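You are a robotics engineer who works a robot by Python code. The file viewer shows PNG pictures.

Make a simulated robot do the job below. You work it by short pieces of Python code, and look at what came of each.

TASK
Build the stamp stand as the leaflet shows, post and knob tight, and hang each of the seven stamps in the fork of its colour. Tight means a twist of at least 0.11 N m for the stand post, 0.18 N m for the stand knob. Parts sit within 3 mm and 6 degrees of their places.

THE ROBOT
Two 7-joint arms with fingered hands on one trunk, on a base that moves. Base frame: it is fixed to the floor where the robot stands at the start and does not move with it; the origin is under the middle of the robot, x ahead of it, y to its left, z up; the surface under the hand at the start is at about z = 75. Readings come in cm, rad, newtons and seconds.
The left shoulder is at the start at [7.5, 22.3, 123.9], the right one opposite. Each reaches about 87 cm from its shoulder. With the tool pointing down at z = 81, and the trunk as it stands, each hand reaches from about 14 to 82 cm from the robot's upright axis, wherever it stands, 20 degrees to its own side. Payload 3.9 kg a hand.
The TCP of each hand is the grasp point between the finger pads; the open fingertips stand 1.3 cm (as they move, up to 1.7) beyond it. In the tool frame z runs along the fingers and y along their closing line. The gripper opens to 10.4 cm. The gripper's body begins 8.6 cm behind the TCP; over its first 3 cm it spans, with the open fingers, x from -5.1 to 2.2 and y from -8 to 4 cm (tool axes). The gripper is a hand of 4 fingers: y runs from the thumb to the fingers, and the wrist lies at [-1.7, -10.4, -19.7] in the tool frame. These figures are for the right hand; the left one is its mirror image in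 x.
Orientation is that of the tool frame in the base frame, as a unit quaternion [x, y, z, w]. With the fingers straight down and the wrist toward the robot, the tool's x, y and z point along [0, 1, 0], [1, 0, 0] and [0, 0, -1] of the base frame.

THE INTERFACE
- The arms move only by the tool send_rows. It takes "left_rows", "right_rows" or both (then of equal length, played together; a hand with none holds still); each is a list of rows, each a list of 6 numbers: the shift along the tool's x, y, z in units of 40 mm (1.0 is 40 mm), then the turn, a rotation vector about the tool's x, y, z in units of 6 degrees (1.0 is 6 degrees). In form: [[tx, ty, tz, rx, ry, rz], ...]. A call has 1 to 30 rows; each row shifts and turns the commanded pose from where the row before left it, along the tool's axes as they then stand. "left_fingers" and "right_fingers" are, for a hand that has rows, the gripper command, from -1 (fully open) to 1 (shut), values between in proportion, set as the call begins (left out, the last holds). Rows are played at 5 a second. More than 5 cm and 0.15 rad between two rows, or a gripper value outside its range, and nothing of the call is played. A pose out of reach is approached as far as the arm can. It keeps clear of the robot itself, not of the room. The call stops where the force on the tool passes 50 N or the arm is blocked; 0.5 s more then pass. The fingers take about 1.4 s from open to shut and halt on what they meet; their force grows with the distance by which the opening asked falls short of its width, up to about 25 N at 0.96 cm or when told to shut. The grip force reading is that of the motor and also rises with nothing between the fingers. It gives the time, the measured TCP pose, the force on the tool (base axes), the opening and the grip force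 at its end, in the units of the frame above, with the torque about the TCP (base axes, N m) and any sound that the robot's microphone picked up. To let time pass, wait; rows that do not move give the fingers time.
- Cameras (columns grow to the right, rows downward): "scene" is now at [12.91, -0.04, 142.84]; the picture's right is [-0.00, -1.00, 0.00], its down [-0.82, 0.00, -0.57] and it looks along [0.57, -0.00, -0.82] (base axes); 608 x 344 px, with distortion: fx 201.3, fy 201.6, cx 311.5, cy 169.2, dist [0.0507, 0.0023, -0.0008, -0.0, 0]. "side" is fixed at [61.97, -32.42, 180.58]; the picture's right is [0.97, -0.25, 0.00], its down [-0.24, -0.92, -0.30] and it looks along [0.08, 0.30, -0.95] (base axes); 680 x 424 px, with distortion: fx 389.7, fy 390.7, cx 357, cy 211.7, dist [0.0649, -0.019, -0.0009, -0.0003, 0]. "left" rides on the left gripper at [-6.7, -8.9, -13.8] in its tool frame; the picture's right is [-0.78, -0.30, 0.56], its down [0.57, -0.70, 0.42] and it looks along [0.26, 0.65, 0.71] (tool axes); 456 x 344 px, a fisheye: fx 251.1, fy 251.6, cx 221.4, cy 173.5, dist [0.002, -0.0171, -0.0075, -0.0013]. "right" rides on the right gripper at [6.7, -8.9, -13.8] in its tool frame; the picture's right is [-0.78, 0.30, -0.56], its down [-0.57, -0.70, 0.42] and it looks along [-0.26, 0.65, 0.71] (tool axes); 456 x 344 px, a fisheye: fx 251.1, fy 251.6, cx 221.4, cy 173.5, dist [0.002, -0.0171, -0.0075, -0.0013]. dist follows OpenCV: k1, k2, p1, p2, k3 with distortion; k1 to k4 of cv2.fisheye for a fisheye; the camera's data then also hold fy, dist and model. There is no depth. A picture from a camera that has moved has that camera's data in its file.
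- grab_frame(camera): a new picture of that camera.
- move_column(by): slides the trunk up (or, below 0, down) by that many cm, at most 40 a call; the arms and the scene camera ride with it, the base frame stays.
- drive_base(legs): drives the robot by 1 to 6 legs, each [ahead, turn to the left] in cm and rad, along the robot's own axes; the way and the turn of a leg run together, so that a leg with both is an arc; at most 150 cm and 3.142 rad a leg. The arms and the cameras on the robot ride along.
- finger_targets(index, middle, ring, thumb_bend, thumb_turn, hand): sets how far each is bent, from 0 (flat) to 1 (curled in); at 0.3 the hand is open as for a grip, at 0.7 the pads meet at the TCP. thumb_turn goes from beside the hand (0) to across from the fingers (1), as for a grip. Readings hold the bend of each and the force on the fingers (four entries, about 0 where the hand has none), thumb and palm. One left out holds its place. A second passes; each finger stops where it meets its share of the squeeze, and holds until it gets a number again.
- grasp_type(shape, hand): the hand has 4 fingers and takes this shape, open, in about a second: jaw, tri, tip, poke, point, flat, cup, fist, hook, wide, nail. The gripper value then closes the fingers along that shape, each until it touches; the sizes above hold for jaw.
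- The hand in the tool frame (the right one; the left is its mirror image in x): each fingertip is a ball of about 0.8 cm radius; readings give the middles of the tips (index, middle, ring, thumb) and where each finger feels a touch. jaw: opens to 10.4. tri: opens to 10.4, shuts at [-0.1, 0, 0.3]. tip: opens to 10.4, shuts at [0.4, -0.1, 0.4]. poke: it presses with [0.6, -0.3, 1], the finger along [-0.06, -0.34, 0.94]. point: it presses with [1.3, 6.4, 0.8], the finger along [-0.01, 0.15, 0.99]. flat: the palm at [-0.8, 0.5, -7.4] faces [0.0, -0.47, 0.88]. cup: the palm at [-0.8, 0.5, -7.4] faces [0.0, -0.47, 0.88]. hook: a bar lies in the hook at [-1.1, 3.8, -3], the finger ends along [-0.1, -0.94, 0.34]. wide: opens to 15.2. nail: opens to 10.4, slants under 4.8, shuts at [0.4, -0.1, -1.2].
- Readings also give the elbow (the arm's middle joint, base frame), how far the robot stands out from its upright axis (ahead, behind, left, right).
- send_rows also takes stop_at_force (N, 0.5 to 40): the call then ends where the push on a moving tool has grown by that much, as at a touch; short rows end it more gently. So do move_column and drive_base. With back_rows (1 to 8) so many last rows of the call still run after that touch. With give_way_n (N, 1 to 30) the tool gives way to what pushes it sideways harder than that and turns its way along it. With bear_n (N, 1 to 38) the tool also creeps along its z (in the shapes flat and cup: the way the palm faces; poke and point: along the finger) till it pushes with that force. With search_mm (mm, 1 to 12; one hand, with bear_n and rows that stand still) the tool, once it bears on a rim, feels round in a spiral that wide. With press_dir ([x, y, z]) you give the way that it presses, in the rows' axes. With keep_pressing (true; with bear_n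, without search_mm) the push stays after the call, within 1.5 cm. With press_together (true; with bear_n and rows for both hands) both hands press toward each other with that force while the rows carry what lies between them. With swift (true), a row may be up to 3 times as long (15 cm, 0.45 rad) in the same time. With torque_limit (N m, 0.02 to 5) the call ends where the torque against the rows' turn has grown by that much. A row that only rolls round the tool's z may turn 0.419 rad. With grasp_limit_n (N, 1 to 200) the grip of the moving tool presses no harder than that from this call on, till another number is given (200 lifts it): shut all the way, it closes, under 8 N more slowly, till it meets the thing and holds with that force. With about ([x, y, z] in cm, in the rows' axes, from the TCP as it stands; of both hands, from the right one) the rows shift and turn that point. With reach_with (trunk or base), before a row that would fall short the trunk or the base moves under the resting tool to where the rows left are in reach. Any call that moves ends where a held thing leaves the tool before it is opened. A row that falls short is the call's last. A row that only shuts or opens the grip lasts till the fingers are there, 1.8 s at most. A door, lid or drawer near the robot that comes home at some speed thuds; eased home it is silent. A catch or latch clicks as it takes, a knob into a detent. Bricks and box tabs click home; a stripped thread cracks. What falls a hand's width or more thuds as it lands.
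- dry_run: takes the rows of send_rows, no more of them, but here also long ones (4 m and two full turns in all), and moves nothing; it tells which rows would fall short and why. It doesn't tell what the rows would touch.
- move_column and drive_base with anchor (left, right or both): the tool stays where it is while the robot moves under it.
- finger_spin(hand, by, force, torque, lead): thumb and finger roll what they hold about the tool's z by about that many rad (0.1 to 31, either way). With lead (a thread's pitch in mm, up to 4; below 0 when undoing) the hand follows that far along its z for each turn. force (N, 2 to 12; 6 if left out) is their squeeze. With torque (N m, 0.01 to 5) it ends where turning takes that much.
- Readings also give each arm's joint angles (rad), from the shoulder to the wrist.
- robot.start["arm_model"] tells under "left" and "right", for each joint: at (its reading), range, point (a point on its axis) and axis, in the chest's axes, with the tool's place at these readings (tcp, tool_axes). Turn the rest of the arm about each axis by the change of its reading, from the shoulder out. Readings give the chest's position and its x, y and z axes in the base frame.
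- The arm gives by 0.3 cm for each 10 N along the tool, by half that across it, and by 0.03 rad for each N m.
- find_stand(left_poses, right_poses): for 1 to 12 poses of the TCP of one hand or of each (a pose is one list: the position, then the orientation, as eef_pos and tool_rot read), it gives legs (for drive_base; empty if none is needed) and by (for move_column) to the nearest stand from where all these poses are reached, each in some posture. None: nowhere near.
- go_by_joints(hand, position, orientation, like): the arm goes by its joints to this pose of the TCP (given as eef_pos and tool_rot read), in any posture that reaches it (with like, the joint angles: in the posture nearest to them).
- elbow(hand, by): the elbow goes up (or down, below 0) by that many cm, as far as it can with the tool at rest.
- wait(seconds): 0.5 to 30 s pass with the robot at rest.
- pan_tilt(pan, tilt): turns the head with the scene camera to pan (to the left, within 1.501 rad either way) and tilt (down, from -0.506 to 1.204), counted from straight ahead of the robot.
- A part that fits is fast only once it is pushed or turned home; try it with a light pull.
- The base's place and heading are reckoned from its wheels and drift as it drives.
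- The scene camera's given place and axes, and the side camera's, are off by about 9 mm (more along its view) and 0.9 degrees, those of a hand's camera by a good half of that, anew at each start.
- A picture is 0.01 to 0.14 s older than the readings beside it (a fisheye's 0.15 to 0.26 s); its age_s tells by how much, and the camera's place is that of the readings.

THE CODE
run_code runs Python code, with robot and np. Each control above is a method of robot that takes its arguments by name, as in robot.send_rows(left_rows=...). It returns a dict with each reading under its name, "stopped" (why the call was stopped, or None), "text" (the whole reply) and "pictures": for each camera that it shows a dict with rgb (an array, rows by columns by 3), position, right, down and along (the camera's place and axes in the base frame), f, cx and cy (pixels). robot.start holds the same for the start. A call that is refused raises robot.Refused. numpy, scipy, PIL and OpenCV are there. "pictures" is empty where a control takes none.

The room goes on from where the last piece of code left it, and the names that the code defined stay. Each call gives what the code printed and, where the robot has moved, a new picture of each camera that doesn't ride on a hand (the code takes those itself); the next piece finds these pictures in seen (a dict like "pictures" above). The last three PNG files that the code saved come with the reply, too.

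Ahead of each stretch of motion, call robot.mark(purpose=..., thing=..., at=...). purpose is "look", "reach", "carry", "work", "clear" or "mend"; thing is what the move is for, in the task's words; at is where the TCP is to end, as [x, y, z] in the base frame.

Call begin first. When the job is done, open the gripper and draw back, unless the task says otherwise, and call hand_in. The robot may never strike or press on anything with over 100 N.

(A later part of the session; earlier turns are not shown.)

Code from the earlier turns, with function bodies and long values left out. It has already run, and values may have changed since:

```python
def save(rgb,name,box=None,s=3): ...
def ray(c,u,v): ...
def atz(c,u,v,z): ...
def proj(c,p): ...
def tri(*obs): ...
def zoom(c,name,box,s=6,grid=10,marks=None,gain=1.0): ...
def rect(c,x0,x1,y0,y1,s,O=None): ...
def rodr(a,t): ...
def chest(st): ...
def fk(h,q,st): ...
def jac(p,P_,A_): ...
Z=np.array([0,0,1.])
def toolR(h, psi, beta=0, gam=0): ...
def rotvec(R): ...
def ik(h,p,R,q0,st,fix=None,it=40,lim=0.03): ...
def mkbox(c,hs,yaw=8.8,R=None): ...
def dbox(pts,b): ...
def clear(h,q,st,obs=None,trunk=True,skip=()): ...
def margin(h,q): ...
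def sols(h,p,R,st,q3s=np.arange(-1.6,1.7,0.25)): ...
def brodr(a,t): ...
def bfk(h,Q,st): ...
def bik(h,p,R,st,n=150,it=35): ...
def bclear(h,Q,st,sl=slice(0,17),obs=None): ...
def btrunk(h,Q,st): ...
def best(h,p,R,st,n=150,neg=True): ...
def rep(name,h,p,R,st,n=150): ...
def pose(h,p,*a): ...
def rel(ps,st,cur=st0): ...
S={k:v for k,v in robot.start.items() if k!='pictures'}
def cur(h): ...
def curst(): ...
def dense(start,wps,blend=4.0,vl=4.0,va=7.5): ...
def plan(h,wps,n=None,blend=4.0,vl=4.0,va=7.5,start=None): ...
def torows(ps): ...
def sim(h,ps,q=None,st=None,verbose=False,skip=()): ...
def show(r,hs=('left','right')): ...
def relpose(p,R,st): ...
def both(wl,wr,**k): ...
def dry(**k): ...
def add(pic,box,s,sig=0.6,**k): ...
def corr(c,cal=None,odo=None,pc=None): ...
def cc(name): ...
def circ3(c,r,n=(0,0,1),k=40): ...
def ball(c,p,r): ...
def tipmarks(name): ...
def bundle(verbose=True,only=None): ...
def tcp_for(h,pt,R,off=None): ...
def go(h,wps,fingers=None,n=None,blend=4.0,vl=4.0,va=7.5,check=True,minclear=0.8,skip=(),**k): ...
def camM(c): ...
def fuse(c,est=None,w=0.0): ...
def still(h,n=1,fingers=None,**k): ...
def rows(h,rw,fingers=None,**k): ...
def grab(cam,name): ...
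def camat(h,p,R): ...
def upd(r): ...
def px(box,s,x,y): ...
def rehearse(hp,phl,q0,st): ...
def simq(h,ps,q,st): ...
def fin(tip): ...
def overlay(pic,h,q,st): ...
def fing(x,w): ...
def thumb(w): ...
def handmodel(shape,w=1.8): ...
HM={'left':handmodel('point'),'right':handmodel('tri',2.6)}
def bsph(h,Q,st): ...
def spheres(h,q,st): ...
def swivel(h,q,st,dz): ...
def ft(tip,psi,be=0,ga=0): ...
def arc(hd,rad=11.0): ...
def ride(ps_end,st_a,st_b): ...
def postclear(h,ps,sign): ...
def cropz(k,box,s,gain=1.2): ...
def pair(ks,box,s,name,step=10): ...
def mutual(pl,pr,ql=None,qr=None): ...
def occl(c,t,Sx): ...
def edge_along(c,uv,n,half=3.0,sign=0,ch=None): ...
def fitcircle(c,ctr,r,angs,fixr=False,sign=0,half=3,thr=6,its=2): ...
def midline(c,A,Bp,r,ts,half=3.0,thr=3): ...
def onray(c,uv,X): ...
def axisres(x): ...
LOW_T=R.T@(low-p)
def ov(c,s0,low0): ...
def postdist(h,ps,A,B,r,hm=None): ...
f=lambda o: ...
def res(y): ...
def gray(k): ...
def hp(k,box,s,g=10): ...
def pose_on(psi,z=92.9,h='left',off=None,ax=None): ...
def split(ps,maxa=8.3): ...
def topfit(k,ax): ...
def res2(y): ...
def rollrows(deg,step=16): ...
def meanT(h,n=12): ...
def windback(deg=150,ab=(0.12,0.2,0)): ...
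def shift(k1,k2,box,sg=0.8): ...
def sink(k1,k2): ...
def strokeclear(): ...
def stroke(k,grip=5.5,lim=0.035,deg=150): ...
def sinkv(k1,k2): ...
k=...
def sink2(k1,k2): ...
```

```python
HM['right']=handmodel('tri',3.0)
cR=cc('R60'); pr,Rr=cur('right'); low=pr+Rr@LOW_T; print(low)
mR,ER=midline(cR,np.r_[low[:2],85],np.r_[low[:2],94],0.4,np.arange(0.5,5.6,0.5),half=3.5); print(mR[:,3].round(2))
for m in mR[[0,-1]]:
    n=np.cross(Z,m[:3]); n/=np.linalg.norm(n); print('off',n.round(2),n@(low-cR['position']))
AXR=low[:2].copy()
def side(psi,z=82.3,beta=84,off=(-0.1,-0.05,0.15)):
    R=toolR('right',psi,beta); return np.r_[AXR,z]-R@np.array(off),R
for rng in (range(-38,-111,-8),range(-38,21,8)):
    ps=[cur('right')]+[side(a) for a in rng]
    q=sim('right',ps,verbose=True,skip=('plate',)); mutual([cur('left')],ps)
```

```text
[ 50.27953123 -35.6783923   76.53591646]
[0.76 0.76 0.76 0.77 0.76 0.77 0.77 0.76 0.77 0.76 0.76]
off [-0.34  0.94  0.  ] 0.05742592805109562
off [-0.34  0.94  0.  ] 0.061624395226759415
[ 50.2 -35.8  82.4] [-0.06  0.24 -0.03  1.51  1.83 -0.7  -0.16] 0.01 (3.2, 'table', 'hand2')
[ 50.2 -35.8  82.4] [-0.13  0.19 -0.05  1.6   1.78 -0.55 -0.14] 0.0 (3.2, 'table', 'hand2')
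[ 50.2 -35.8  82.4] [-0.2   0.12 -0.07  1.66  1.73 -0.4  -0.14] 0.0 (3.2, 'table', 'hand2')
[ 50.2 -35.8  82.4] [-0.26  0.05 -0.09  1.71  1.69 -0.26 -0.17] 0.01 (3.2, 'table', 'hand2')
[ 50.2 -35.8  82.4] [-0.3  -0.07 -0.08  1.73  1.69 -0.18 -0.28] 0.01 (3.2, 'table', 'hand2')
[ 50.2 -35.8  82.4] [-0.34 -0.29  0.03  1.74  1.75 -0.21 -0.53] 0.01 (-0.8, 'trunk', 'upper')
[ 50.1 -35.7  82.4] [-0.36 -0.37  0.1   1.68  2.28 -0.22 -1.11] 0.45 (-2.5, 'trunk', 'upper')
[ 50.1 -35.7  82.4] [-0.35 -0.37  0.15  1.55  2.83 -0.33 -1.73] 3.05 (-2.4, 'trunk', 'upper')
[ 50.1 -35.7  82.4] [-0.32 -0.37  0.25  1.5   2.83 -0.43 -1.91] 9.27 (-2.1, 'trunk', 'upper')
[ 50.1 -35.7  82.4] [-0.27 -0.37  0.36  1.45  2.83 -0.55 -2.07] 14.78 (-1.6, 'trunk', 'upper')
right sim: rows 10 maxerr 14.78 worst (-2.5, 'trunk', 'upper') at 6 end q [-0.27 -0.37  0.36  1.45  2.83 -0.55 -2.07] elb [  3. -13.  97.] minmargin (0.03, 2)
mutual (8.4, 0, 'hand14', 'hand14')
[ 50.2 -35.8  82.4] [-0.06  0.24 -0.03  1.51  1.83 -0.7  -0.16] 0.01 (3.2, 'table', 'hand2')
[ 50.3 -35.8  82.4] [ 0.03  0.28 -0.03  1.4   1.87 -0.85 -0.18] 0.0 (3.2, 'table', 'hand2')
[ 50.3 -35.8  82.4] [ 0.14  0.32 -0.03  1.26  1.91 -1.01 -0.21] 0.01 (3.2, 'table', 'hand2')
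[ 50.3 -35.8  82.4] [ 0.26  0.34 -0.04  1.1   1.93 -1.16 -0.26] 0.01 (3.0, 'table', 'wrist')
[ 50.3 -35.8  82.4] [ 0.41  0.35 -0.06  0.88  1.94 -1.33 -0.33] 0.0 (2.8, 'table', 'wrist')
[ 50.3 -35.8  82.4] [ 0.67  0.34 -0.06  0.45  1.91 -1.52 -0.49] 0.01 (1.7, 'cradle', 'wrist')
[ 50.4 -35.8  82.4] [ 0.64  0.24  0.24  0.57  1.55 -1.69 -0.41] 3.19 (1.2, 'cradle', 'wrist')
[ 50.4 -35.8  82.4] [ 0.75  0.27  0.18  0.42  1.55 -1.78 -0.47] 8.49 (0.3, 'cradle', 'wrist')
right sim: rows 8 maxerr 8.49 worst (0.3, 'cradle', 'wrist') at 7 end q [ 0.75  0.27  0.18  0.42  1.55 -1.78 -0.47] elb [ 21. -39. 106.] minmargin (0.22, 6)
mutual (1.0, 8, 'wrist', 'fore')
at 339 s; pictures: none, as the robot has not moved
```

```python
r=stroke(61,grip=9,lim=0.04)
if r['stopped']: grab('right','R61')
sink2('R58','R61')
```

```text
grip 340.7 [50.37, -36.11, 92.19] [4.2, 4.1, 0.0, 0.1, 7.5, 0.0] [[-0.22, 0.35, 0.32], [0.6, 0.35, 0.3], None, [0.13, -0.14, 0.3]]
end 343.8 None [ 50.64 -35.55  92.21] -140.1 F [2.5, 0.6, 0.3] T [0.02, -0.04, 0.01] [4.4, 9.8, 0.1, 0.1, 7.3, 0.1] [[-0.25, 0.41, 0.25], [0.56, 0.37, 0.2], None, [-0.01, 0.09, 0.18]] [48.48, 2.0, 121.28]
back 347.3 [50.21, -36.01, 92.41] [45.73, -2.5, 122.46]
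R41 R61 shoulder [-1.21 -1.22] [3.32 1.5 ] bg [-0.19 -0.34] along cm 0.092 across -0.021
R58 R61 [1.38 0.45] [0.07 0.08] [0.02 0.13] along 0.092 across -0.032
at 347 s; pictures: scene, side
```

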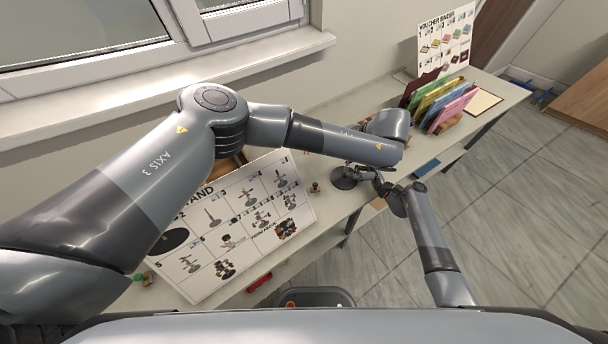

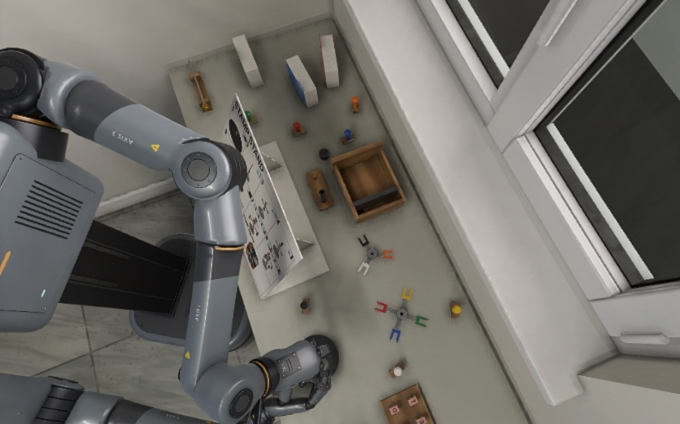

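```python
def sink2(k1,k2):
    a=shift(k1,k2,(194,204,218,233)); b=shift(k1,k2,(110,258,150,300)); b2=shift(k1,k2,(203,150,219,165)); d_=a-(b+b2)/2
    print(k1,k2,a,b,b2,'along',round(float(d_@[0.83,0.56])/14.2,3),'across',round(float(d_@[-0.56,0.83])/14.2,3)); return float(d_@[0.83,0.56])/14.2
def sink(a,b): pass
k=62
for i in range(2):
    r=stroke(k,grip=8.5,lim=0.04)
    if r['stopped']: break
    dv=sink2('R%d'%(k-1),'R%d'%k); sink2('R60','R%d'%k); k+=1
    if dv<0.012: break
print(k)
```

```text
grip 348.6 [50.16, -36.06, 92.36] [3.2, 0.8, 0.1, 0.0, 5.1, 0.0] [[-0.33, 0.44, 0.51], [0.5, 0.47, 0.3], None, [0.1, -0.17, 0.31]]
end 351.8 None [ 50.65 -35.4   92.18] -139.7 F [3.3, 1.5, 2.4] T [-0.03, 0.03, 0.03] [0.7, 7.9, 0.1, 0.0, 8.1, 0.1] [[-0.13, 1.08, -0.96], [0.59, 0.93, -0.23], None, [-0.09, 0.39, 0.23]] [48.75, 2.06, 121.45]
back 355.7 [50.51, -35.98, 92.26] [45.73, -2.79, 121.38]
R61 R62 [ 0.75 -2.22] [0.06 0.14] [0.13 0.02] along -0.052 across -0.16
R60 R62 [ 2.06 -2.67] [0.19 0.03] [0.28 0.03] along 0.0 across -0.23
63
at 356 s; pictures: scene, side
```

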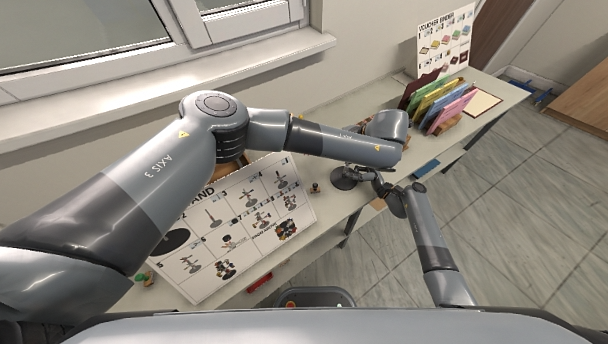

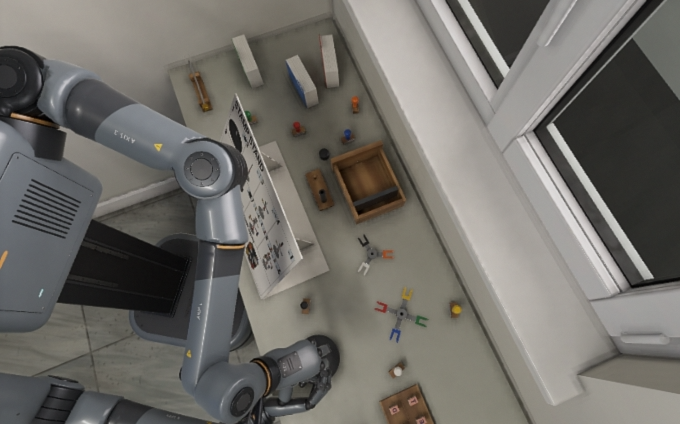

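```python
cL=grab('left','L62')
pair(['R60','R62'],(40,80,390,344),2.4,'a.png',step=20)
pair(['L60','L62'],(180,160,350,310),4.5,'b.png')
print('plate',shift('R60','R62',(243,295,275,335)),shift('R60','R62',(325,270,365,330)),'rod',shift('R60','R62',(125,150,150,180)))
print(S['left_fingertips'],S['left_finger forces'],S['left_ft_force'])
```

```text
plate [ 0.81 -2.96] [-0.85 -1.2 ] rod [ 2.59 -2.33]
[[-0.81, 1.83, 0.37], [0.98, 1.92, 0.42], [2.97, -0.73, -5.4], [0.04, -2.02, 0.4]] [0.0, 0.0, 0.1, 0.0, 0.0, 0.0] [0.5, 0.9, -0.2]
at 356 s; pictures: a.png, b.png
```

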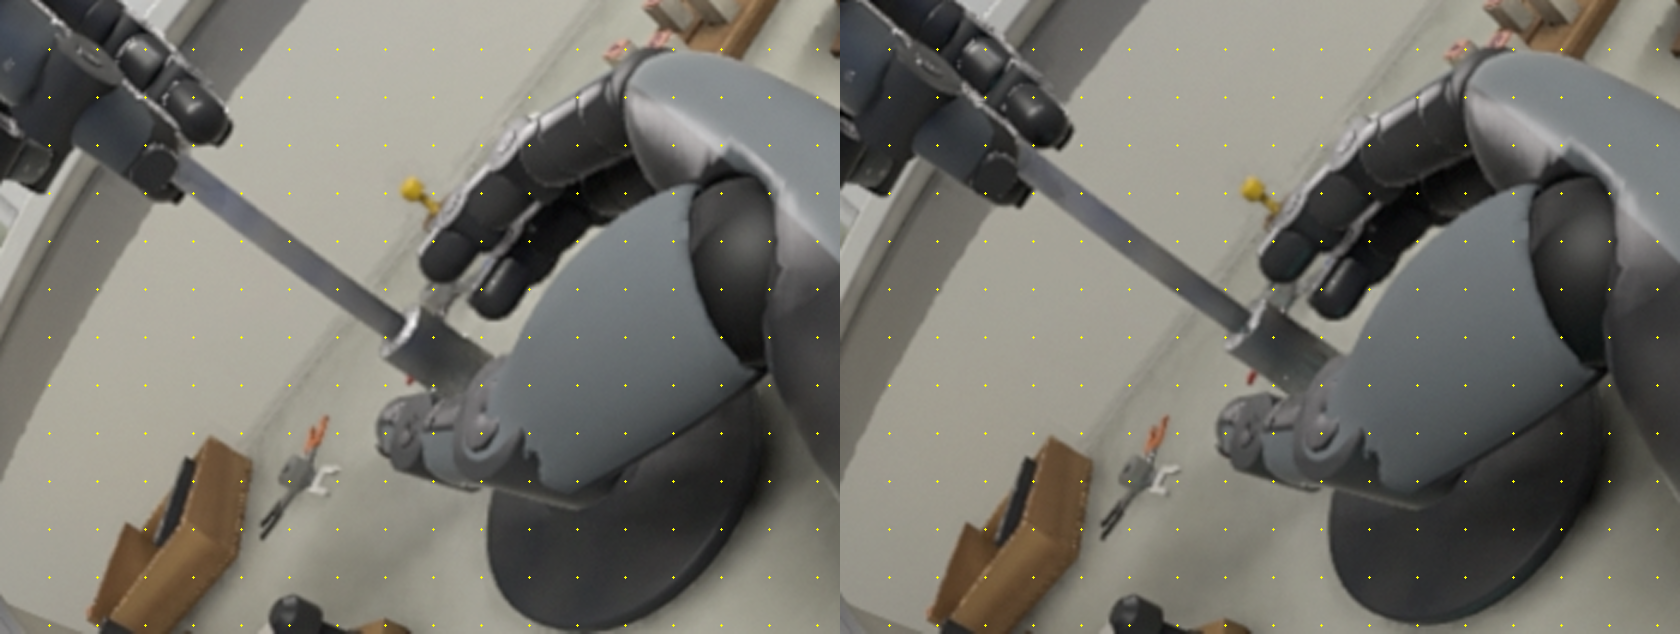

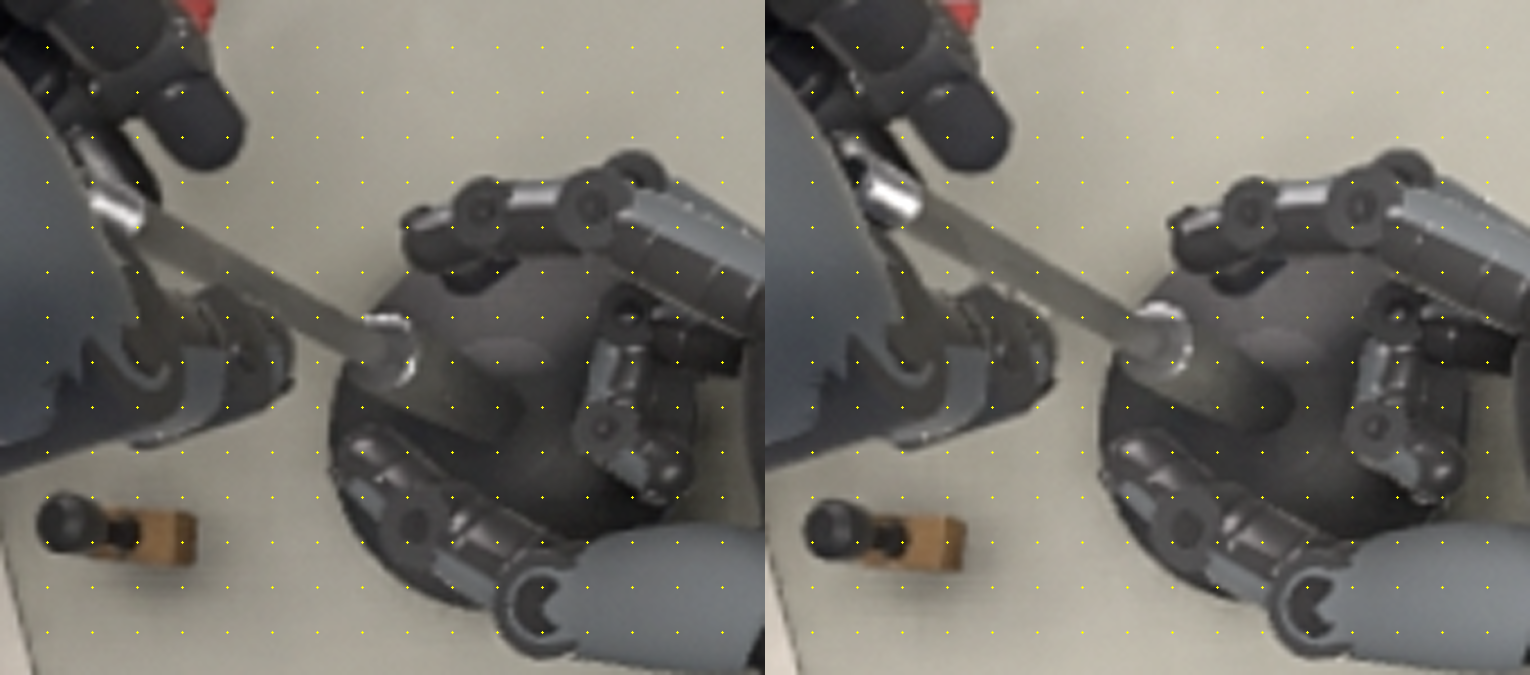

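```python
pr,Rr=cur('right'); AXR=(pr+Rr@np.array([0,-0.12,0.65]))[:2]; print(AXR)
pe=side(-18,z=82.0,beta=85,off=(-0.1,-0.05,0.1))
wps=[side(-28,z=82.4,beta=87,off=(-0.1,-0.05,0.4)),pe]
ps=plan('right',wps,vl=1.0,va=4); sim('right',ps,skip=('plate',)); mutual([cur('left')],ps)
robot.mark(purpose='reach',thing='stand post',at=[float(v) for v in pe[0]])
r=go('right',wps,vl=1.0,va=4,skip=('plate',))
cL=grab('left','L63'); cR=grab('right','R63')
zoom(cL,'a.png',(220,170,380,320),5.5,gain=1.4); zoom(cR,'b.png',(130,130,340,320),4.5,gain=1.4)
```

```text
[ 50.59858305 -35.79552179]
right sim: rows 7 maxerr 0.02 worst (2.3, 'table', 'wrist') at 0 end q [ 0.22  0.31 -0.01  1.13  1.92 -1.11 -0.26] elb [  8. -35.  98.] minmargin (0.59, 2)
mutual (8.4, 0, 'hand14', 'hand14')
clear (2.3, 'table', 'wrist')
t 357.6 stopped None
right [ 50.75 -35.93  82.09] psi -18.0 z [ 0.308  0.947 -0.086] F [-0.1, 0.6, 0.1] T [0.0, 0.02, -0.03] w 3.28 gf 0.2 ff [0.1, 0.1, 0.0, 0.0, 0.0, 0.1]
   q [ 0.225  0.323 -0.028  1.119  1.943 -1.103 -0.265] elb [7.44, -35.71, 98.7] (2.0, 'plate', 'hand10') chest z 124.52
   right joints allow a turn about the tool's z of : [2.094, -0.349]
at 358 s; pictures: scene, side, a.png, b.png
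```

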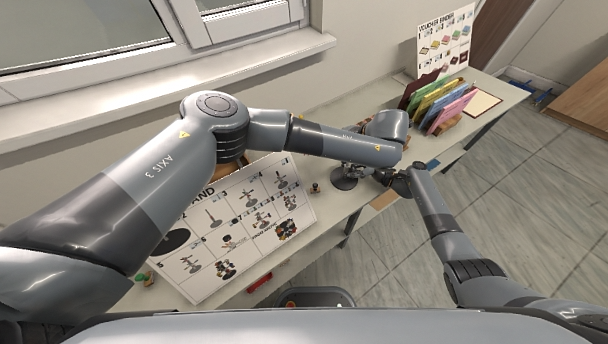

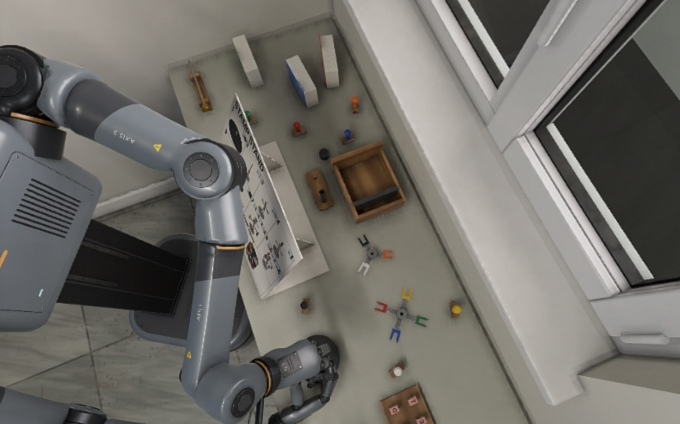

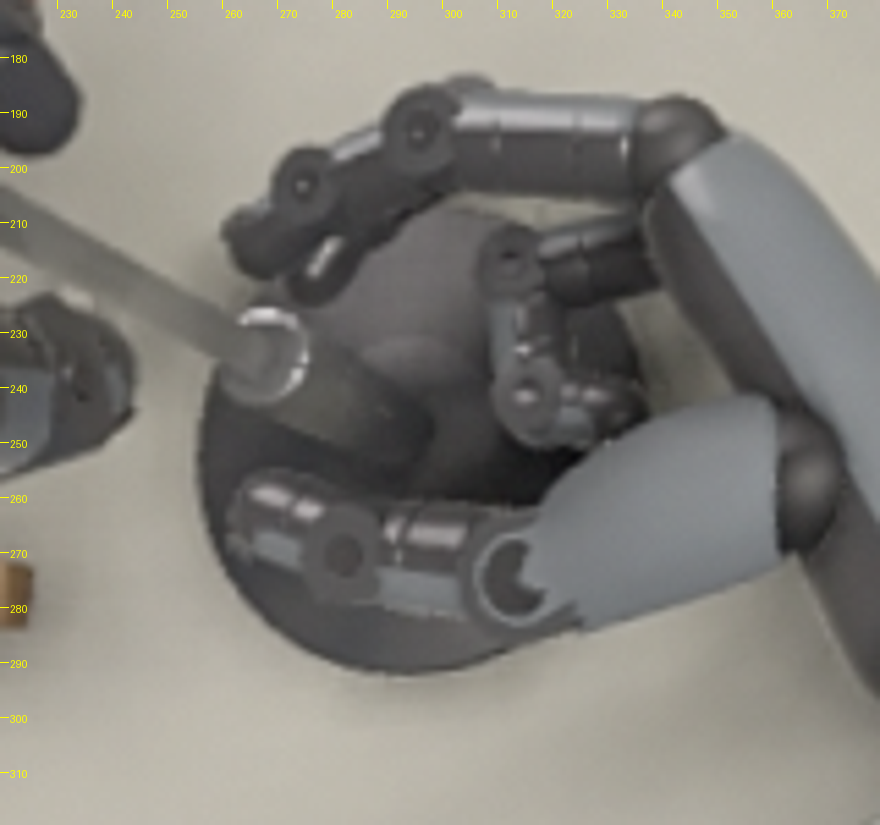

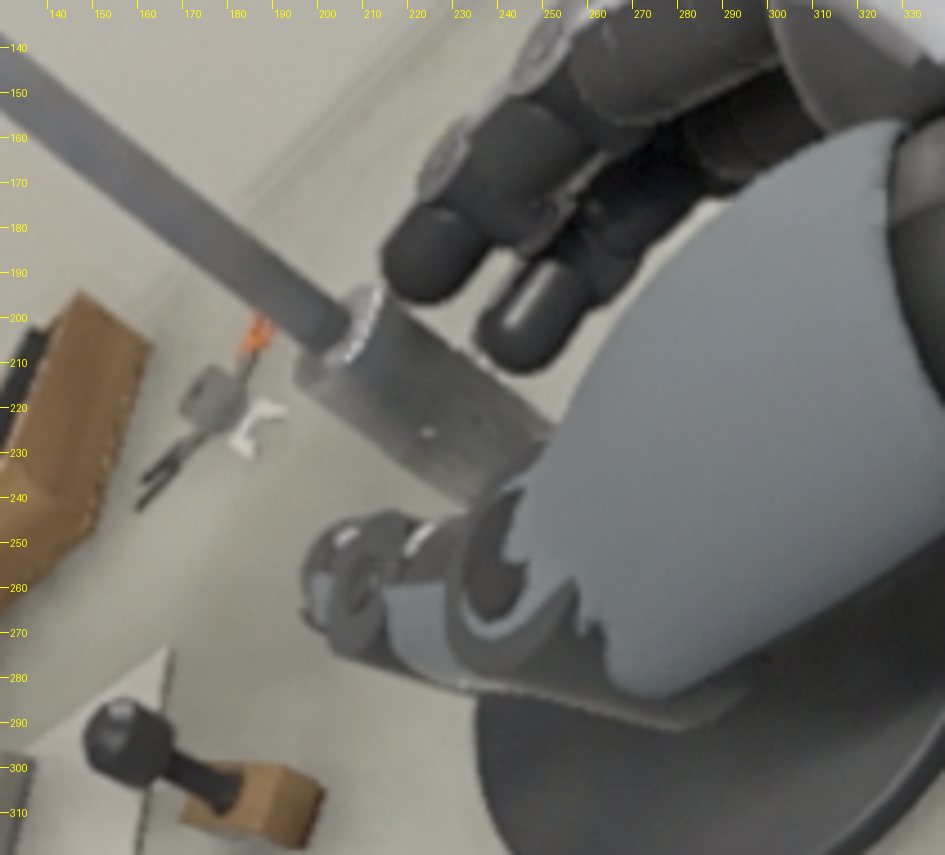

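```python
robot.mark(purpose='work',thing='stand post',at=[50.6,-35.9,82.0])
r=still('right',3,fingers=1.0,grasp_limit_n=20)
print(S['right_touch'],S['right_mean force'])
```

```text
t 359.3 stopped None
right [ 50.64 -35.64  82.18] psi -18.0 z [ 0.308  0.947 -0.086] F [-0.4, 2.7, -0.4] T [-0.01, -0.05, -0.03] w 1.09 gf 20.3 ff [8.9, 8.2, 0.0, 0.1, 18.4, 0.0]
   q [ 0.222  0.321 -0.031  1.124  1.943 -1.1   -0.265] elb [7.71, -35.63, 98.57] (2.0, 'plate', 'hand10') chest z 124.52
   left_mean force : [-0.11, 0.2, 0.16]
   right_mean force : [0.16, 0.97, 0.13]
   right_touch : [[0.79, 0.82, 0.06], [-1.07, 0.88, 0.14], None, [-0.01, -0.76, -0.04]]
   right joints allow a turn about the tool's z of : [2.094, -0.349]
   tips [[0.85, 1.28, 0.35], [-1.09, 1.46, 0.29], [-2.97, -0.71, -6.05], [-0.01, -1.36, 0.27]]
[[0.79, 0.82, 0.06], [-1.07, 0.88, 0.14], None, [-0.01, -0.76, -0.04]] [0.16, 0.97, 0.13]
at 359 s; pictures: scene, side
```

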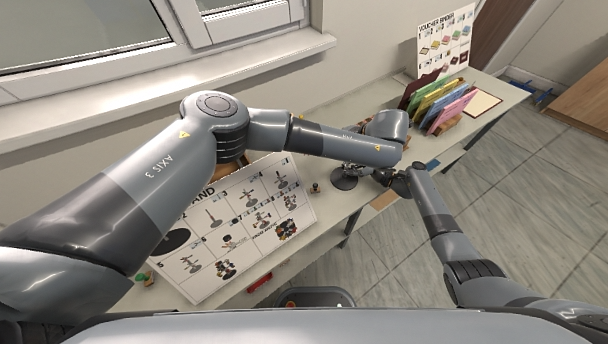

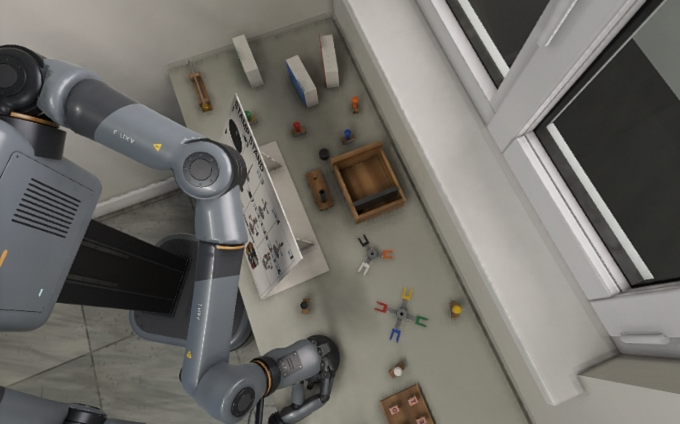

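```python
p,R=cur('right'); dn=R.T@(-Z)
def twistrows(dn,deg,step): 
    n=int(round(abs(deg)/step)); return [[0,0,0]+[float(v) for v in dn*deg/n/6]]*n
r=rows('right',twistrows(dn,48,2.4),bear_n=4,press_dir=[float(v) for v in dn],torque_limit=0.15,about=[0,0.05,-0.25])
print(S['right_touch'])
Ts=[S['right_wrist_torque']]
for i in range(2):
    r=upd(robot.wait(seconds=0.5)); Ts.append(S['right_wrist_torque'])
print(Ts,S['right_mean force'])
cL=grab('left','L64'); cR=grab('right','R64')
pair(['L63','L64'],(220,170,380,320),5,'a.png')
```

```text
t 365.3 stopped None
right [ 51.33 -35.54  82.1 ] psi -65.1 z [ 0.904  0.419 -0.085] F [6.9, 4.4, 3.2] T [-0.03, -0.01, 0.05] w 0.92 gf 20.0 ff [8.9, 8.3, 0.1, 0.0, 14.5, 0.1]
   q [-0.239 -0.058 -0.026  1.655  1.772 -0.286 -0.337] elb [-0.3, -20.6, 95.99] (1.9, 'plate', 'hand10') chest z 124.47
   right_touch : [[0.83, 0.93, -0.46], [-1.19, 0.78, -0.08], None, [0.02, -0.62, -0.53]]
   right joints allow a turn about the tool's z of : [0.0, 0.0]
   tips [[0.83, 0.96, 0.31], [-1.0, 1.21, 0.25], [-3.03, -0.42, -6.44], [0.12, -0.95, 0.27]]
[[0.83, 0.93, -0.46], [-1.19, 0.78, -0.08], None, [0.02, -0.62, -0.53]]
[[-0.03, -0.01, 0.05], [-0.03, -0.01, 0.04], [-0.05, -0.01, 0.07]] [7.17, 4.84, 3.58]
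at 366 s; pictures: scene, side, a.png
```

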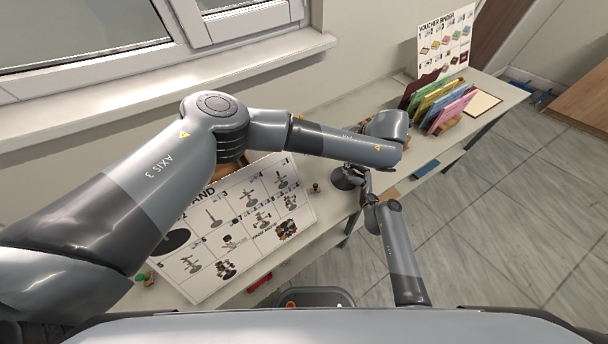

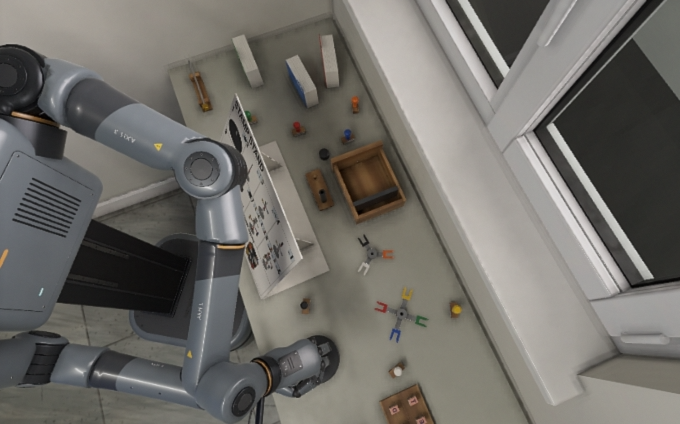

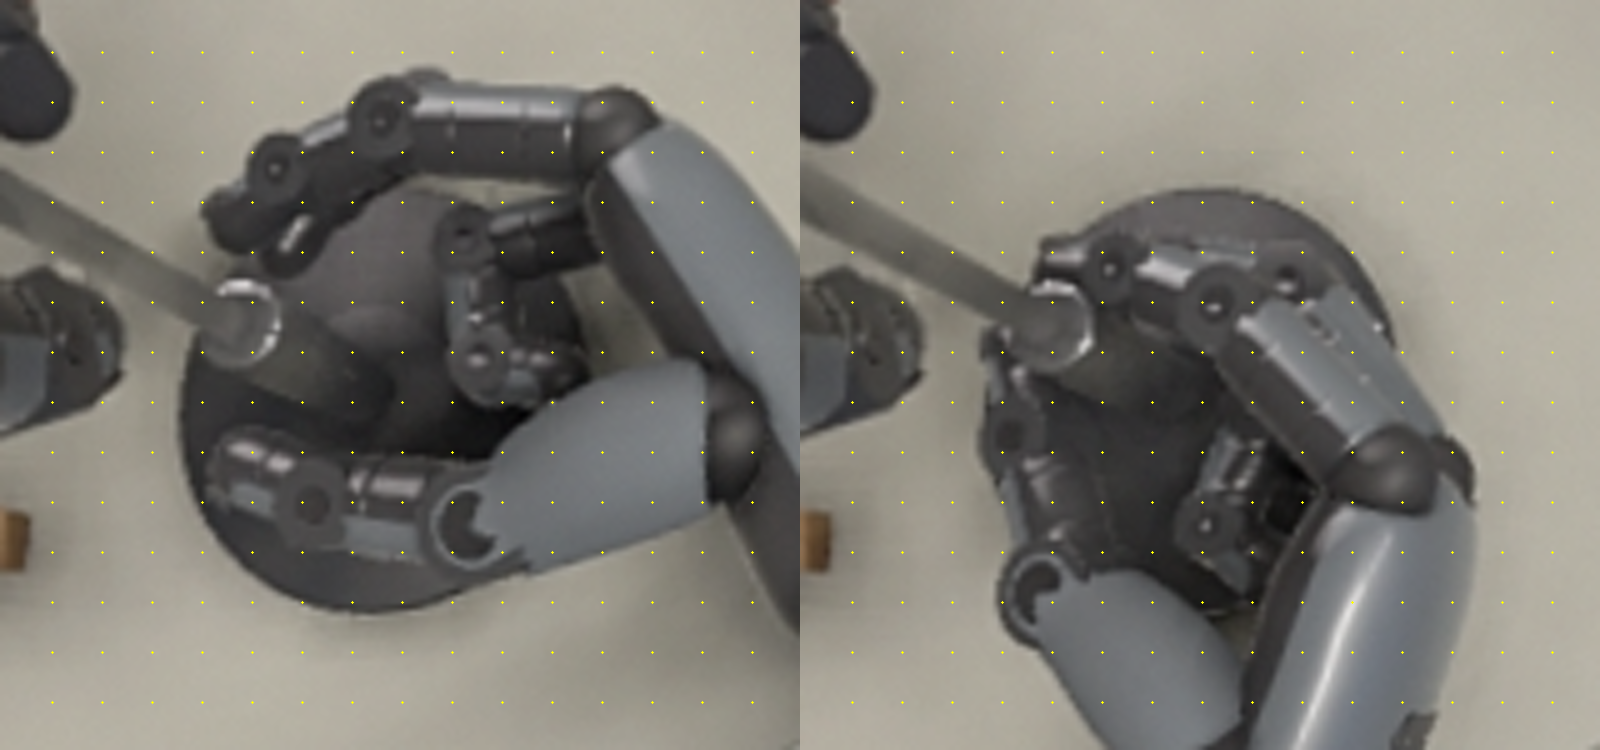

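```python
AXR=np.array([50.58,-35.95])
wps=[side(-55,z=82.2,beta=85,off=(-0.1,-0.05,0.1)),side(-36,z=82.2,beta=85,off=(-0.1,-0.05,0.2)),side(-18,z=82.2,beta=85,off=(-0.1,-0.05,0.2))]
ps=plan('right',wps,vl=1.0,va=7); sim('right',ps,skip=('plate',))
robot.mark(purpose='work',thing='stand post',at=[float(v) for v in wps[-1][0]])
r=rows('right',[[0]*6]*3+torows(ps),fingers=0.33)
cL=grab('left','L65'); cR=grab('right','R65')
pair(['L63','L65'],(220,170,380,320),5,'a.png'); pair(['R63','R65'],(170,160,270,280),6,'b.png')
```

```text
right sim: rows 8 maxerr 0.01 worst (2.7, 'table', 'hand2') at 0 end q [ 0.22  0.33 -0.02  1.13  1.94 -1.11 -0.26] elb [  7. -36.  98.] minmargin (0.4, 2)
t 370.9 stopped None
right [ 50.06 -36.51  82.13] psi -18.4 z [ 0.315  0.945 -0.083] F [-0.2, 0.1, -0.4] T [-0.02, 0.01, 0.0] w 3.43 gf 0.0 ff [0.0, 0.0, 0.0, 0.0, 0.0, 0.1]
   q [ 0.216  0.358 -0.056  1.119  1.997 -1.091 -0.278] elb [6.82, -36.35, 98.57] (1.9, 'plate', 'hand10') chest z 124.47
   right joints allow a turn about the tool's z of : [2.269, -0.349]
   tips [[0.9, 2.51, 0.38], [-1.08, 2.49, 0.35], [-2.99, -0.75, -5.38], [-0.02, -2.56, 0.28]]
at 371 s; pictures: scene, side, a.png, b.png
```

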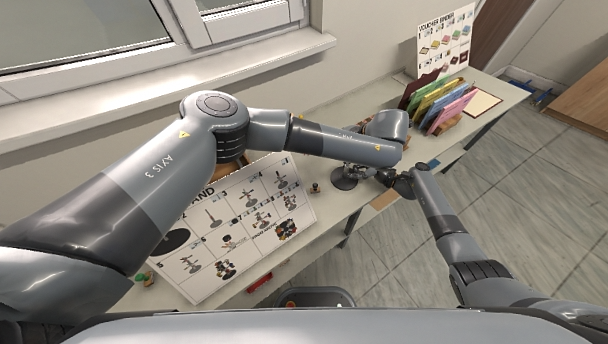

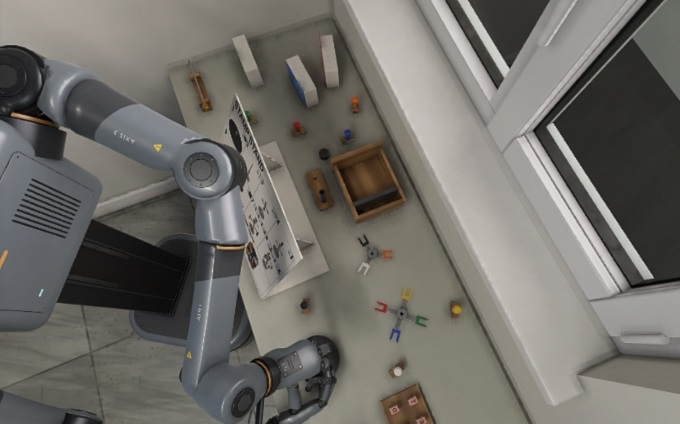

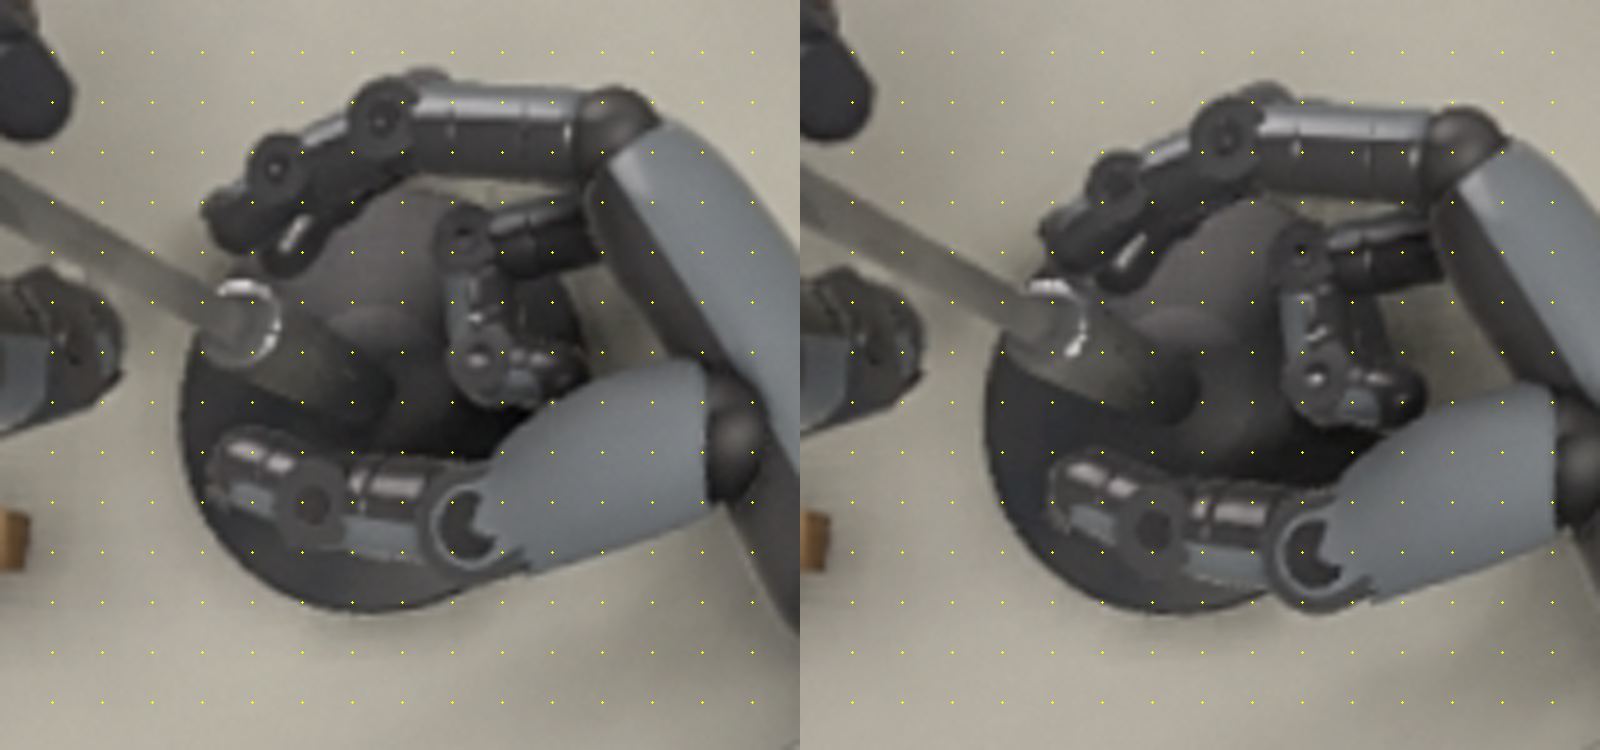

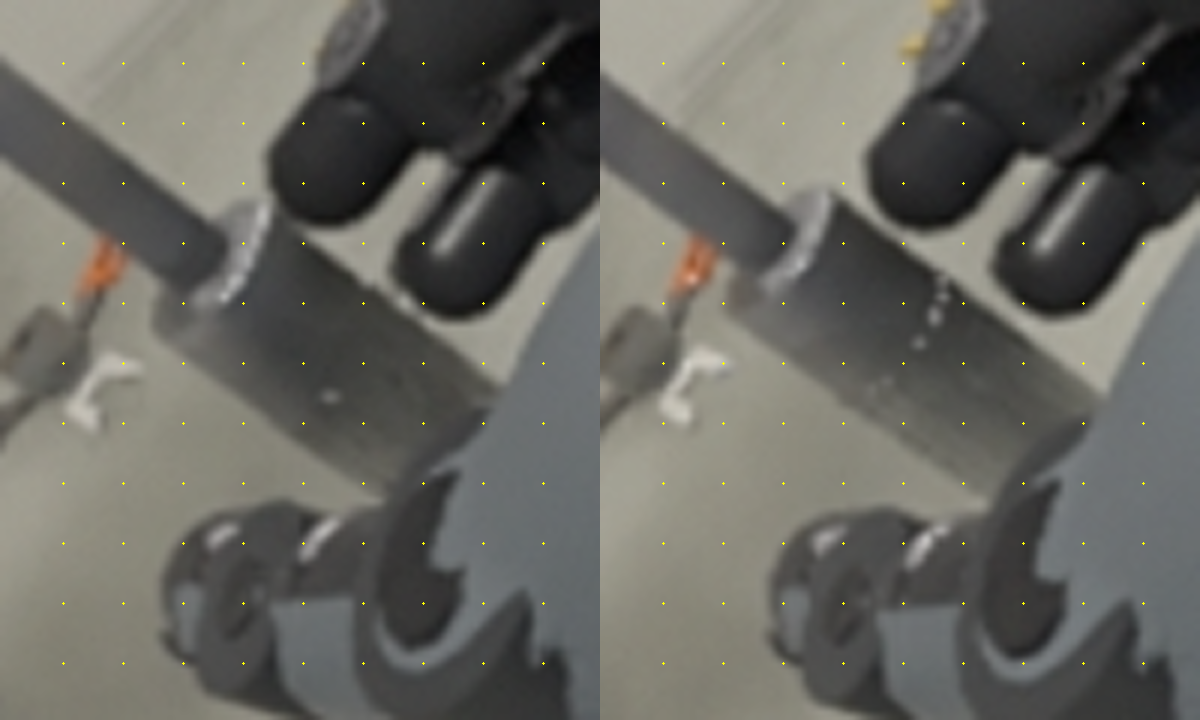

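```python
r=rows('right',[[0,0.3/4,0.42/4,0,0,0]],fingers=0.45)
r=still('right',3,fingers=1.0,grasp_limit_n=20)
print(S['right_touch'],S['right_mean force'])
```

```text
t 371.6 stopped None
right [ 50.45 -36.25  82.05] psi -18.7 z [ 0.319  0.944 -0.084] F [-0.7, -1.2, 0.3] T [0.01, -0.03, 0.02] w 2.95 gf 0.2 ff [0.0, 0.0, 0.0, 0.0, 0.1, 0.0]
   q [ 0.227  0.351 -0.058  1.11   1.991 -1.086 -0.279] elb [7.51, -36.78, 98.55] (1.9, 'plate', 'hand10') chest z 124.47
   right joints allow a turn about the tool's z of : [2.269, -0.349]
   tips [[0.93, 2.17, 0.38], [-1.12, 2.32, 0.44], [-3.03, -0.76, -5.4], [-0.02, -2.17, 0.29]]
t 373.2 stopped None
right [ 50.42 -36.2   82.07] psi -18.6 z [ 0.317  0.945 -0.083] F [-1.2, 0.2, -0.3] T [0.06, -0.02, 0.06] w 1.37 gf 20.0 ff [8.2, 8.7, 0.0, 0.0, 17.6, 0.0]
   q [ 0.225  0.351 -0.058  1.112  1.991 -1.084 -0.279] elb [7.23, -36.44, 98.6] (1.9, 'plate', 'hand10') chest z 124.47
   left_mean force : [-0.04, 0.01, -0.06]
   right_mean force : [-0.18, 0.09, 0.26]
   right_touch : [[0.81, 1.03, 0.3], [-1.12, 0.98, 0.31], None, [0.02, -0.82, 0.25]]
   right joints allow a turn about the tool's z of : [2.269, -0.349]
   tips [[0.72, 1.43, 0.38], [-1.08, 1.45, 0.41], [-2.98, -0.72, -6.02], [0.01, -1.38, 0.3]]
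[[0.81, 1.03, 0.3], [-1.12, 0.98, 0.31], None, [0.02, -0.82, 0.25]] [-0.18, 0.09, 0.26]
at 373 s; pictures: scene, side
```

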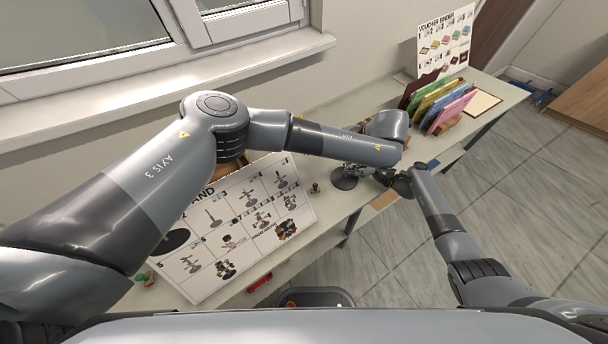

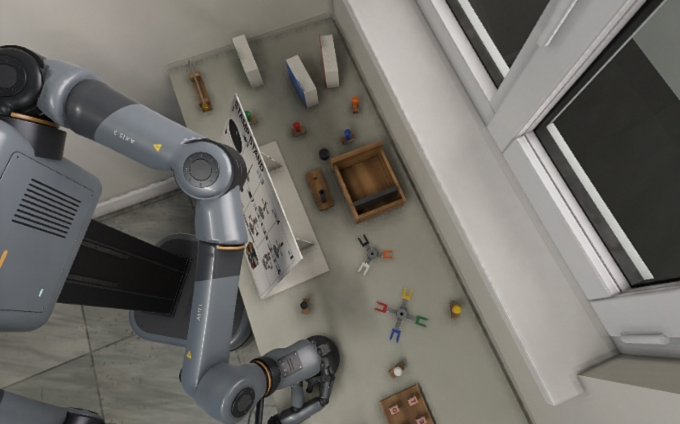

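```python
p,R=cur('right'); dn=R.T@(-Z)
r=rows('right',twistrows(dn,46,2.3),torque_limit=0.15,about=[0,0.08,0.2])
print(S['right_touch'])
Ts=[S['right_wrist_torque']]
for i in range(2):
    r=upd(robot.wait(seconds=0.5)); Ts.append(S['right_wrist_torque'])
print(Ts,S['right_mean force'])
cL=grab('left','L66'); cR=grab('right','R66')
pair(['L65','L66'],(220,170,380,320),5,'a.png')
```

```text
t 376.8 stopped stopped in row 8 (right hand): the torque grew by the amount asked; the commanded pose is now the measured one
right [ 50.37 -36.14  82.03] psi -35.1 z [ 0.573  0.814 -0.092] F [-2.7, 0.9, 0.5] T [0.01, 0.02, 0.1] w 1.41 gf 19.8 ff [9.7, 9.3, 0.1, 0.1, 20.1, 0.0]
   q [ 0.005  0.298 -0.065  1.405  1.957 -0.744 -0.234] elb [1.62, -32.71, 96.93] (1.9, 'plate', 'hand10') chest z 124.52
   right_touch : [[0.87, 0.96, 0.37], [-1.09, 1.01, 0.23], None, [-0.01, -0.76, 0.18]]
   right joints allow a turn about the tool's z of : [2.618, -0.873]
   stopped in row 8 (right hand) : the torque grew by the amount asked; the commanded pose is now the measured one
   tips [[0.72, 1.43, 0.38], [-1.08, 1.45, 0.41], [-2.98, -0.45, -6.39], [-0.02, -1.26, 0.21]]
[[0.87, 0.96, 0.37], [-1.09, 1.01, 0.23], None, [-0.01, -0.76, 0.18]]
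[[0.01, 0.02, 0.1], [0.0, -0.04, 0.1], [0.0, 0.01, 0.1]] [-1.26, 0.84, -0.07]
at 378 s; pictures: scene, side, a.png
```

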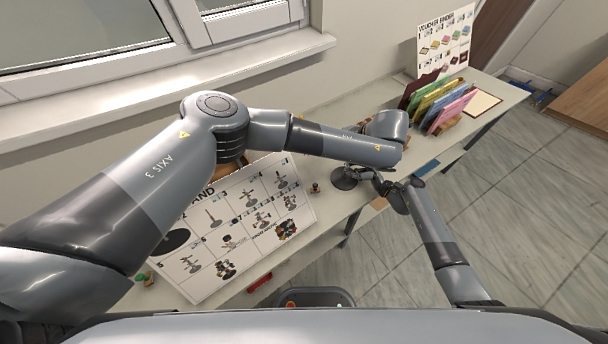

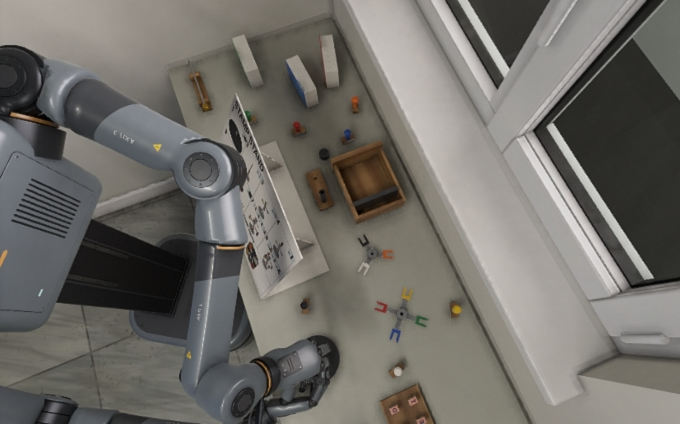

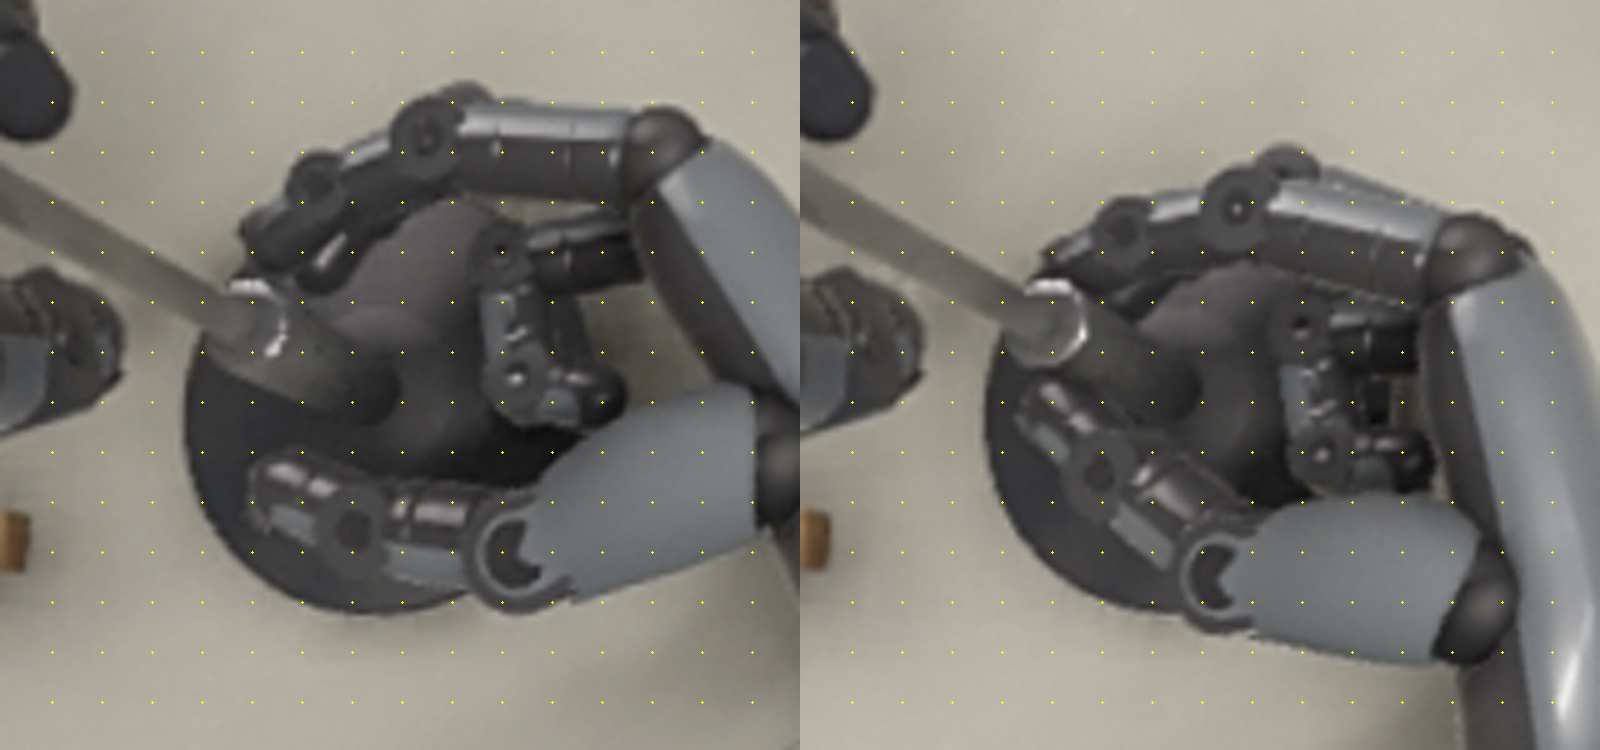

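```python
p,R=cur('right'); dn=R.T@(-Z)
r=rows('right',twistrows(dn,6,1.5),torque_limit=0.11,about=[0,0.08,0.2])
Ts=[S['right_wrist_torque']]
for i in range(2):
    r=upd(robot.wait(seconds=0.5)); Ts.append(S['right_wrist_torque'])
print(Ts,S['right_mean force'],S['right_touch'])
```

```text
t 378.8 stopped None
right [ 50.35 -36.11  82.03] psi -40.8 z [ 0.651  0.754 -0.086] F [-1.5, 1.1, -1.0] T [0.01, 0.0, 0.15] w 1.41 gf 19.9 ff [10.1, 9.6, 0.1, 0.0, 19.9, 0.0]
   q [-0.056  0.26  -0.063  1.475  1.937 -0.639 -0.234] elb [0.57, -31.04, 96.52] (1.9, 'plate', 'hand10') chest z 124.51
   right_touch : [[0.78, 1.01, 0.2], [-1.12, 1.0, 0.4], None, [0.04, -0.76, 0.2]]
   right joints allow a turn about the tool's z of : [0.175, -0.873]
   tips [[0.72, 1.43, 0.38], [-1.06, 1.65, 0.31], [-2.98, -0.45, -6.39], [-0.02, -1.26, 0.21]]
[[0.01, 0.0, 0.15], [-0.02, -0.04, 0.12], [-0.03, -0.07, 0.15]] [-2.43, 1.72, 0.12] [[0.8, 1.04, 0.2], [-1.04, 1.07, 0.43], None, [0.03, -0.85, 0.16]]
at 380 s; pictures: scene, side
```

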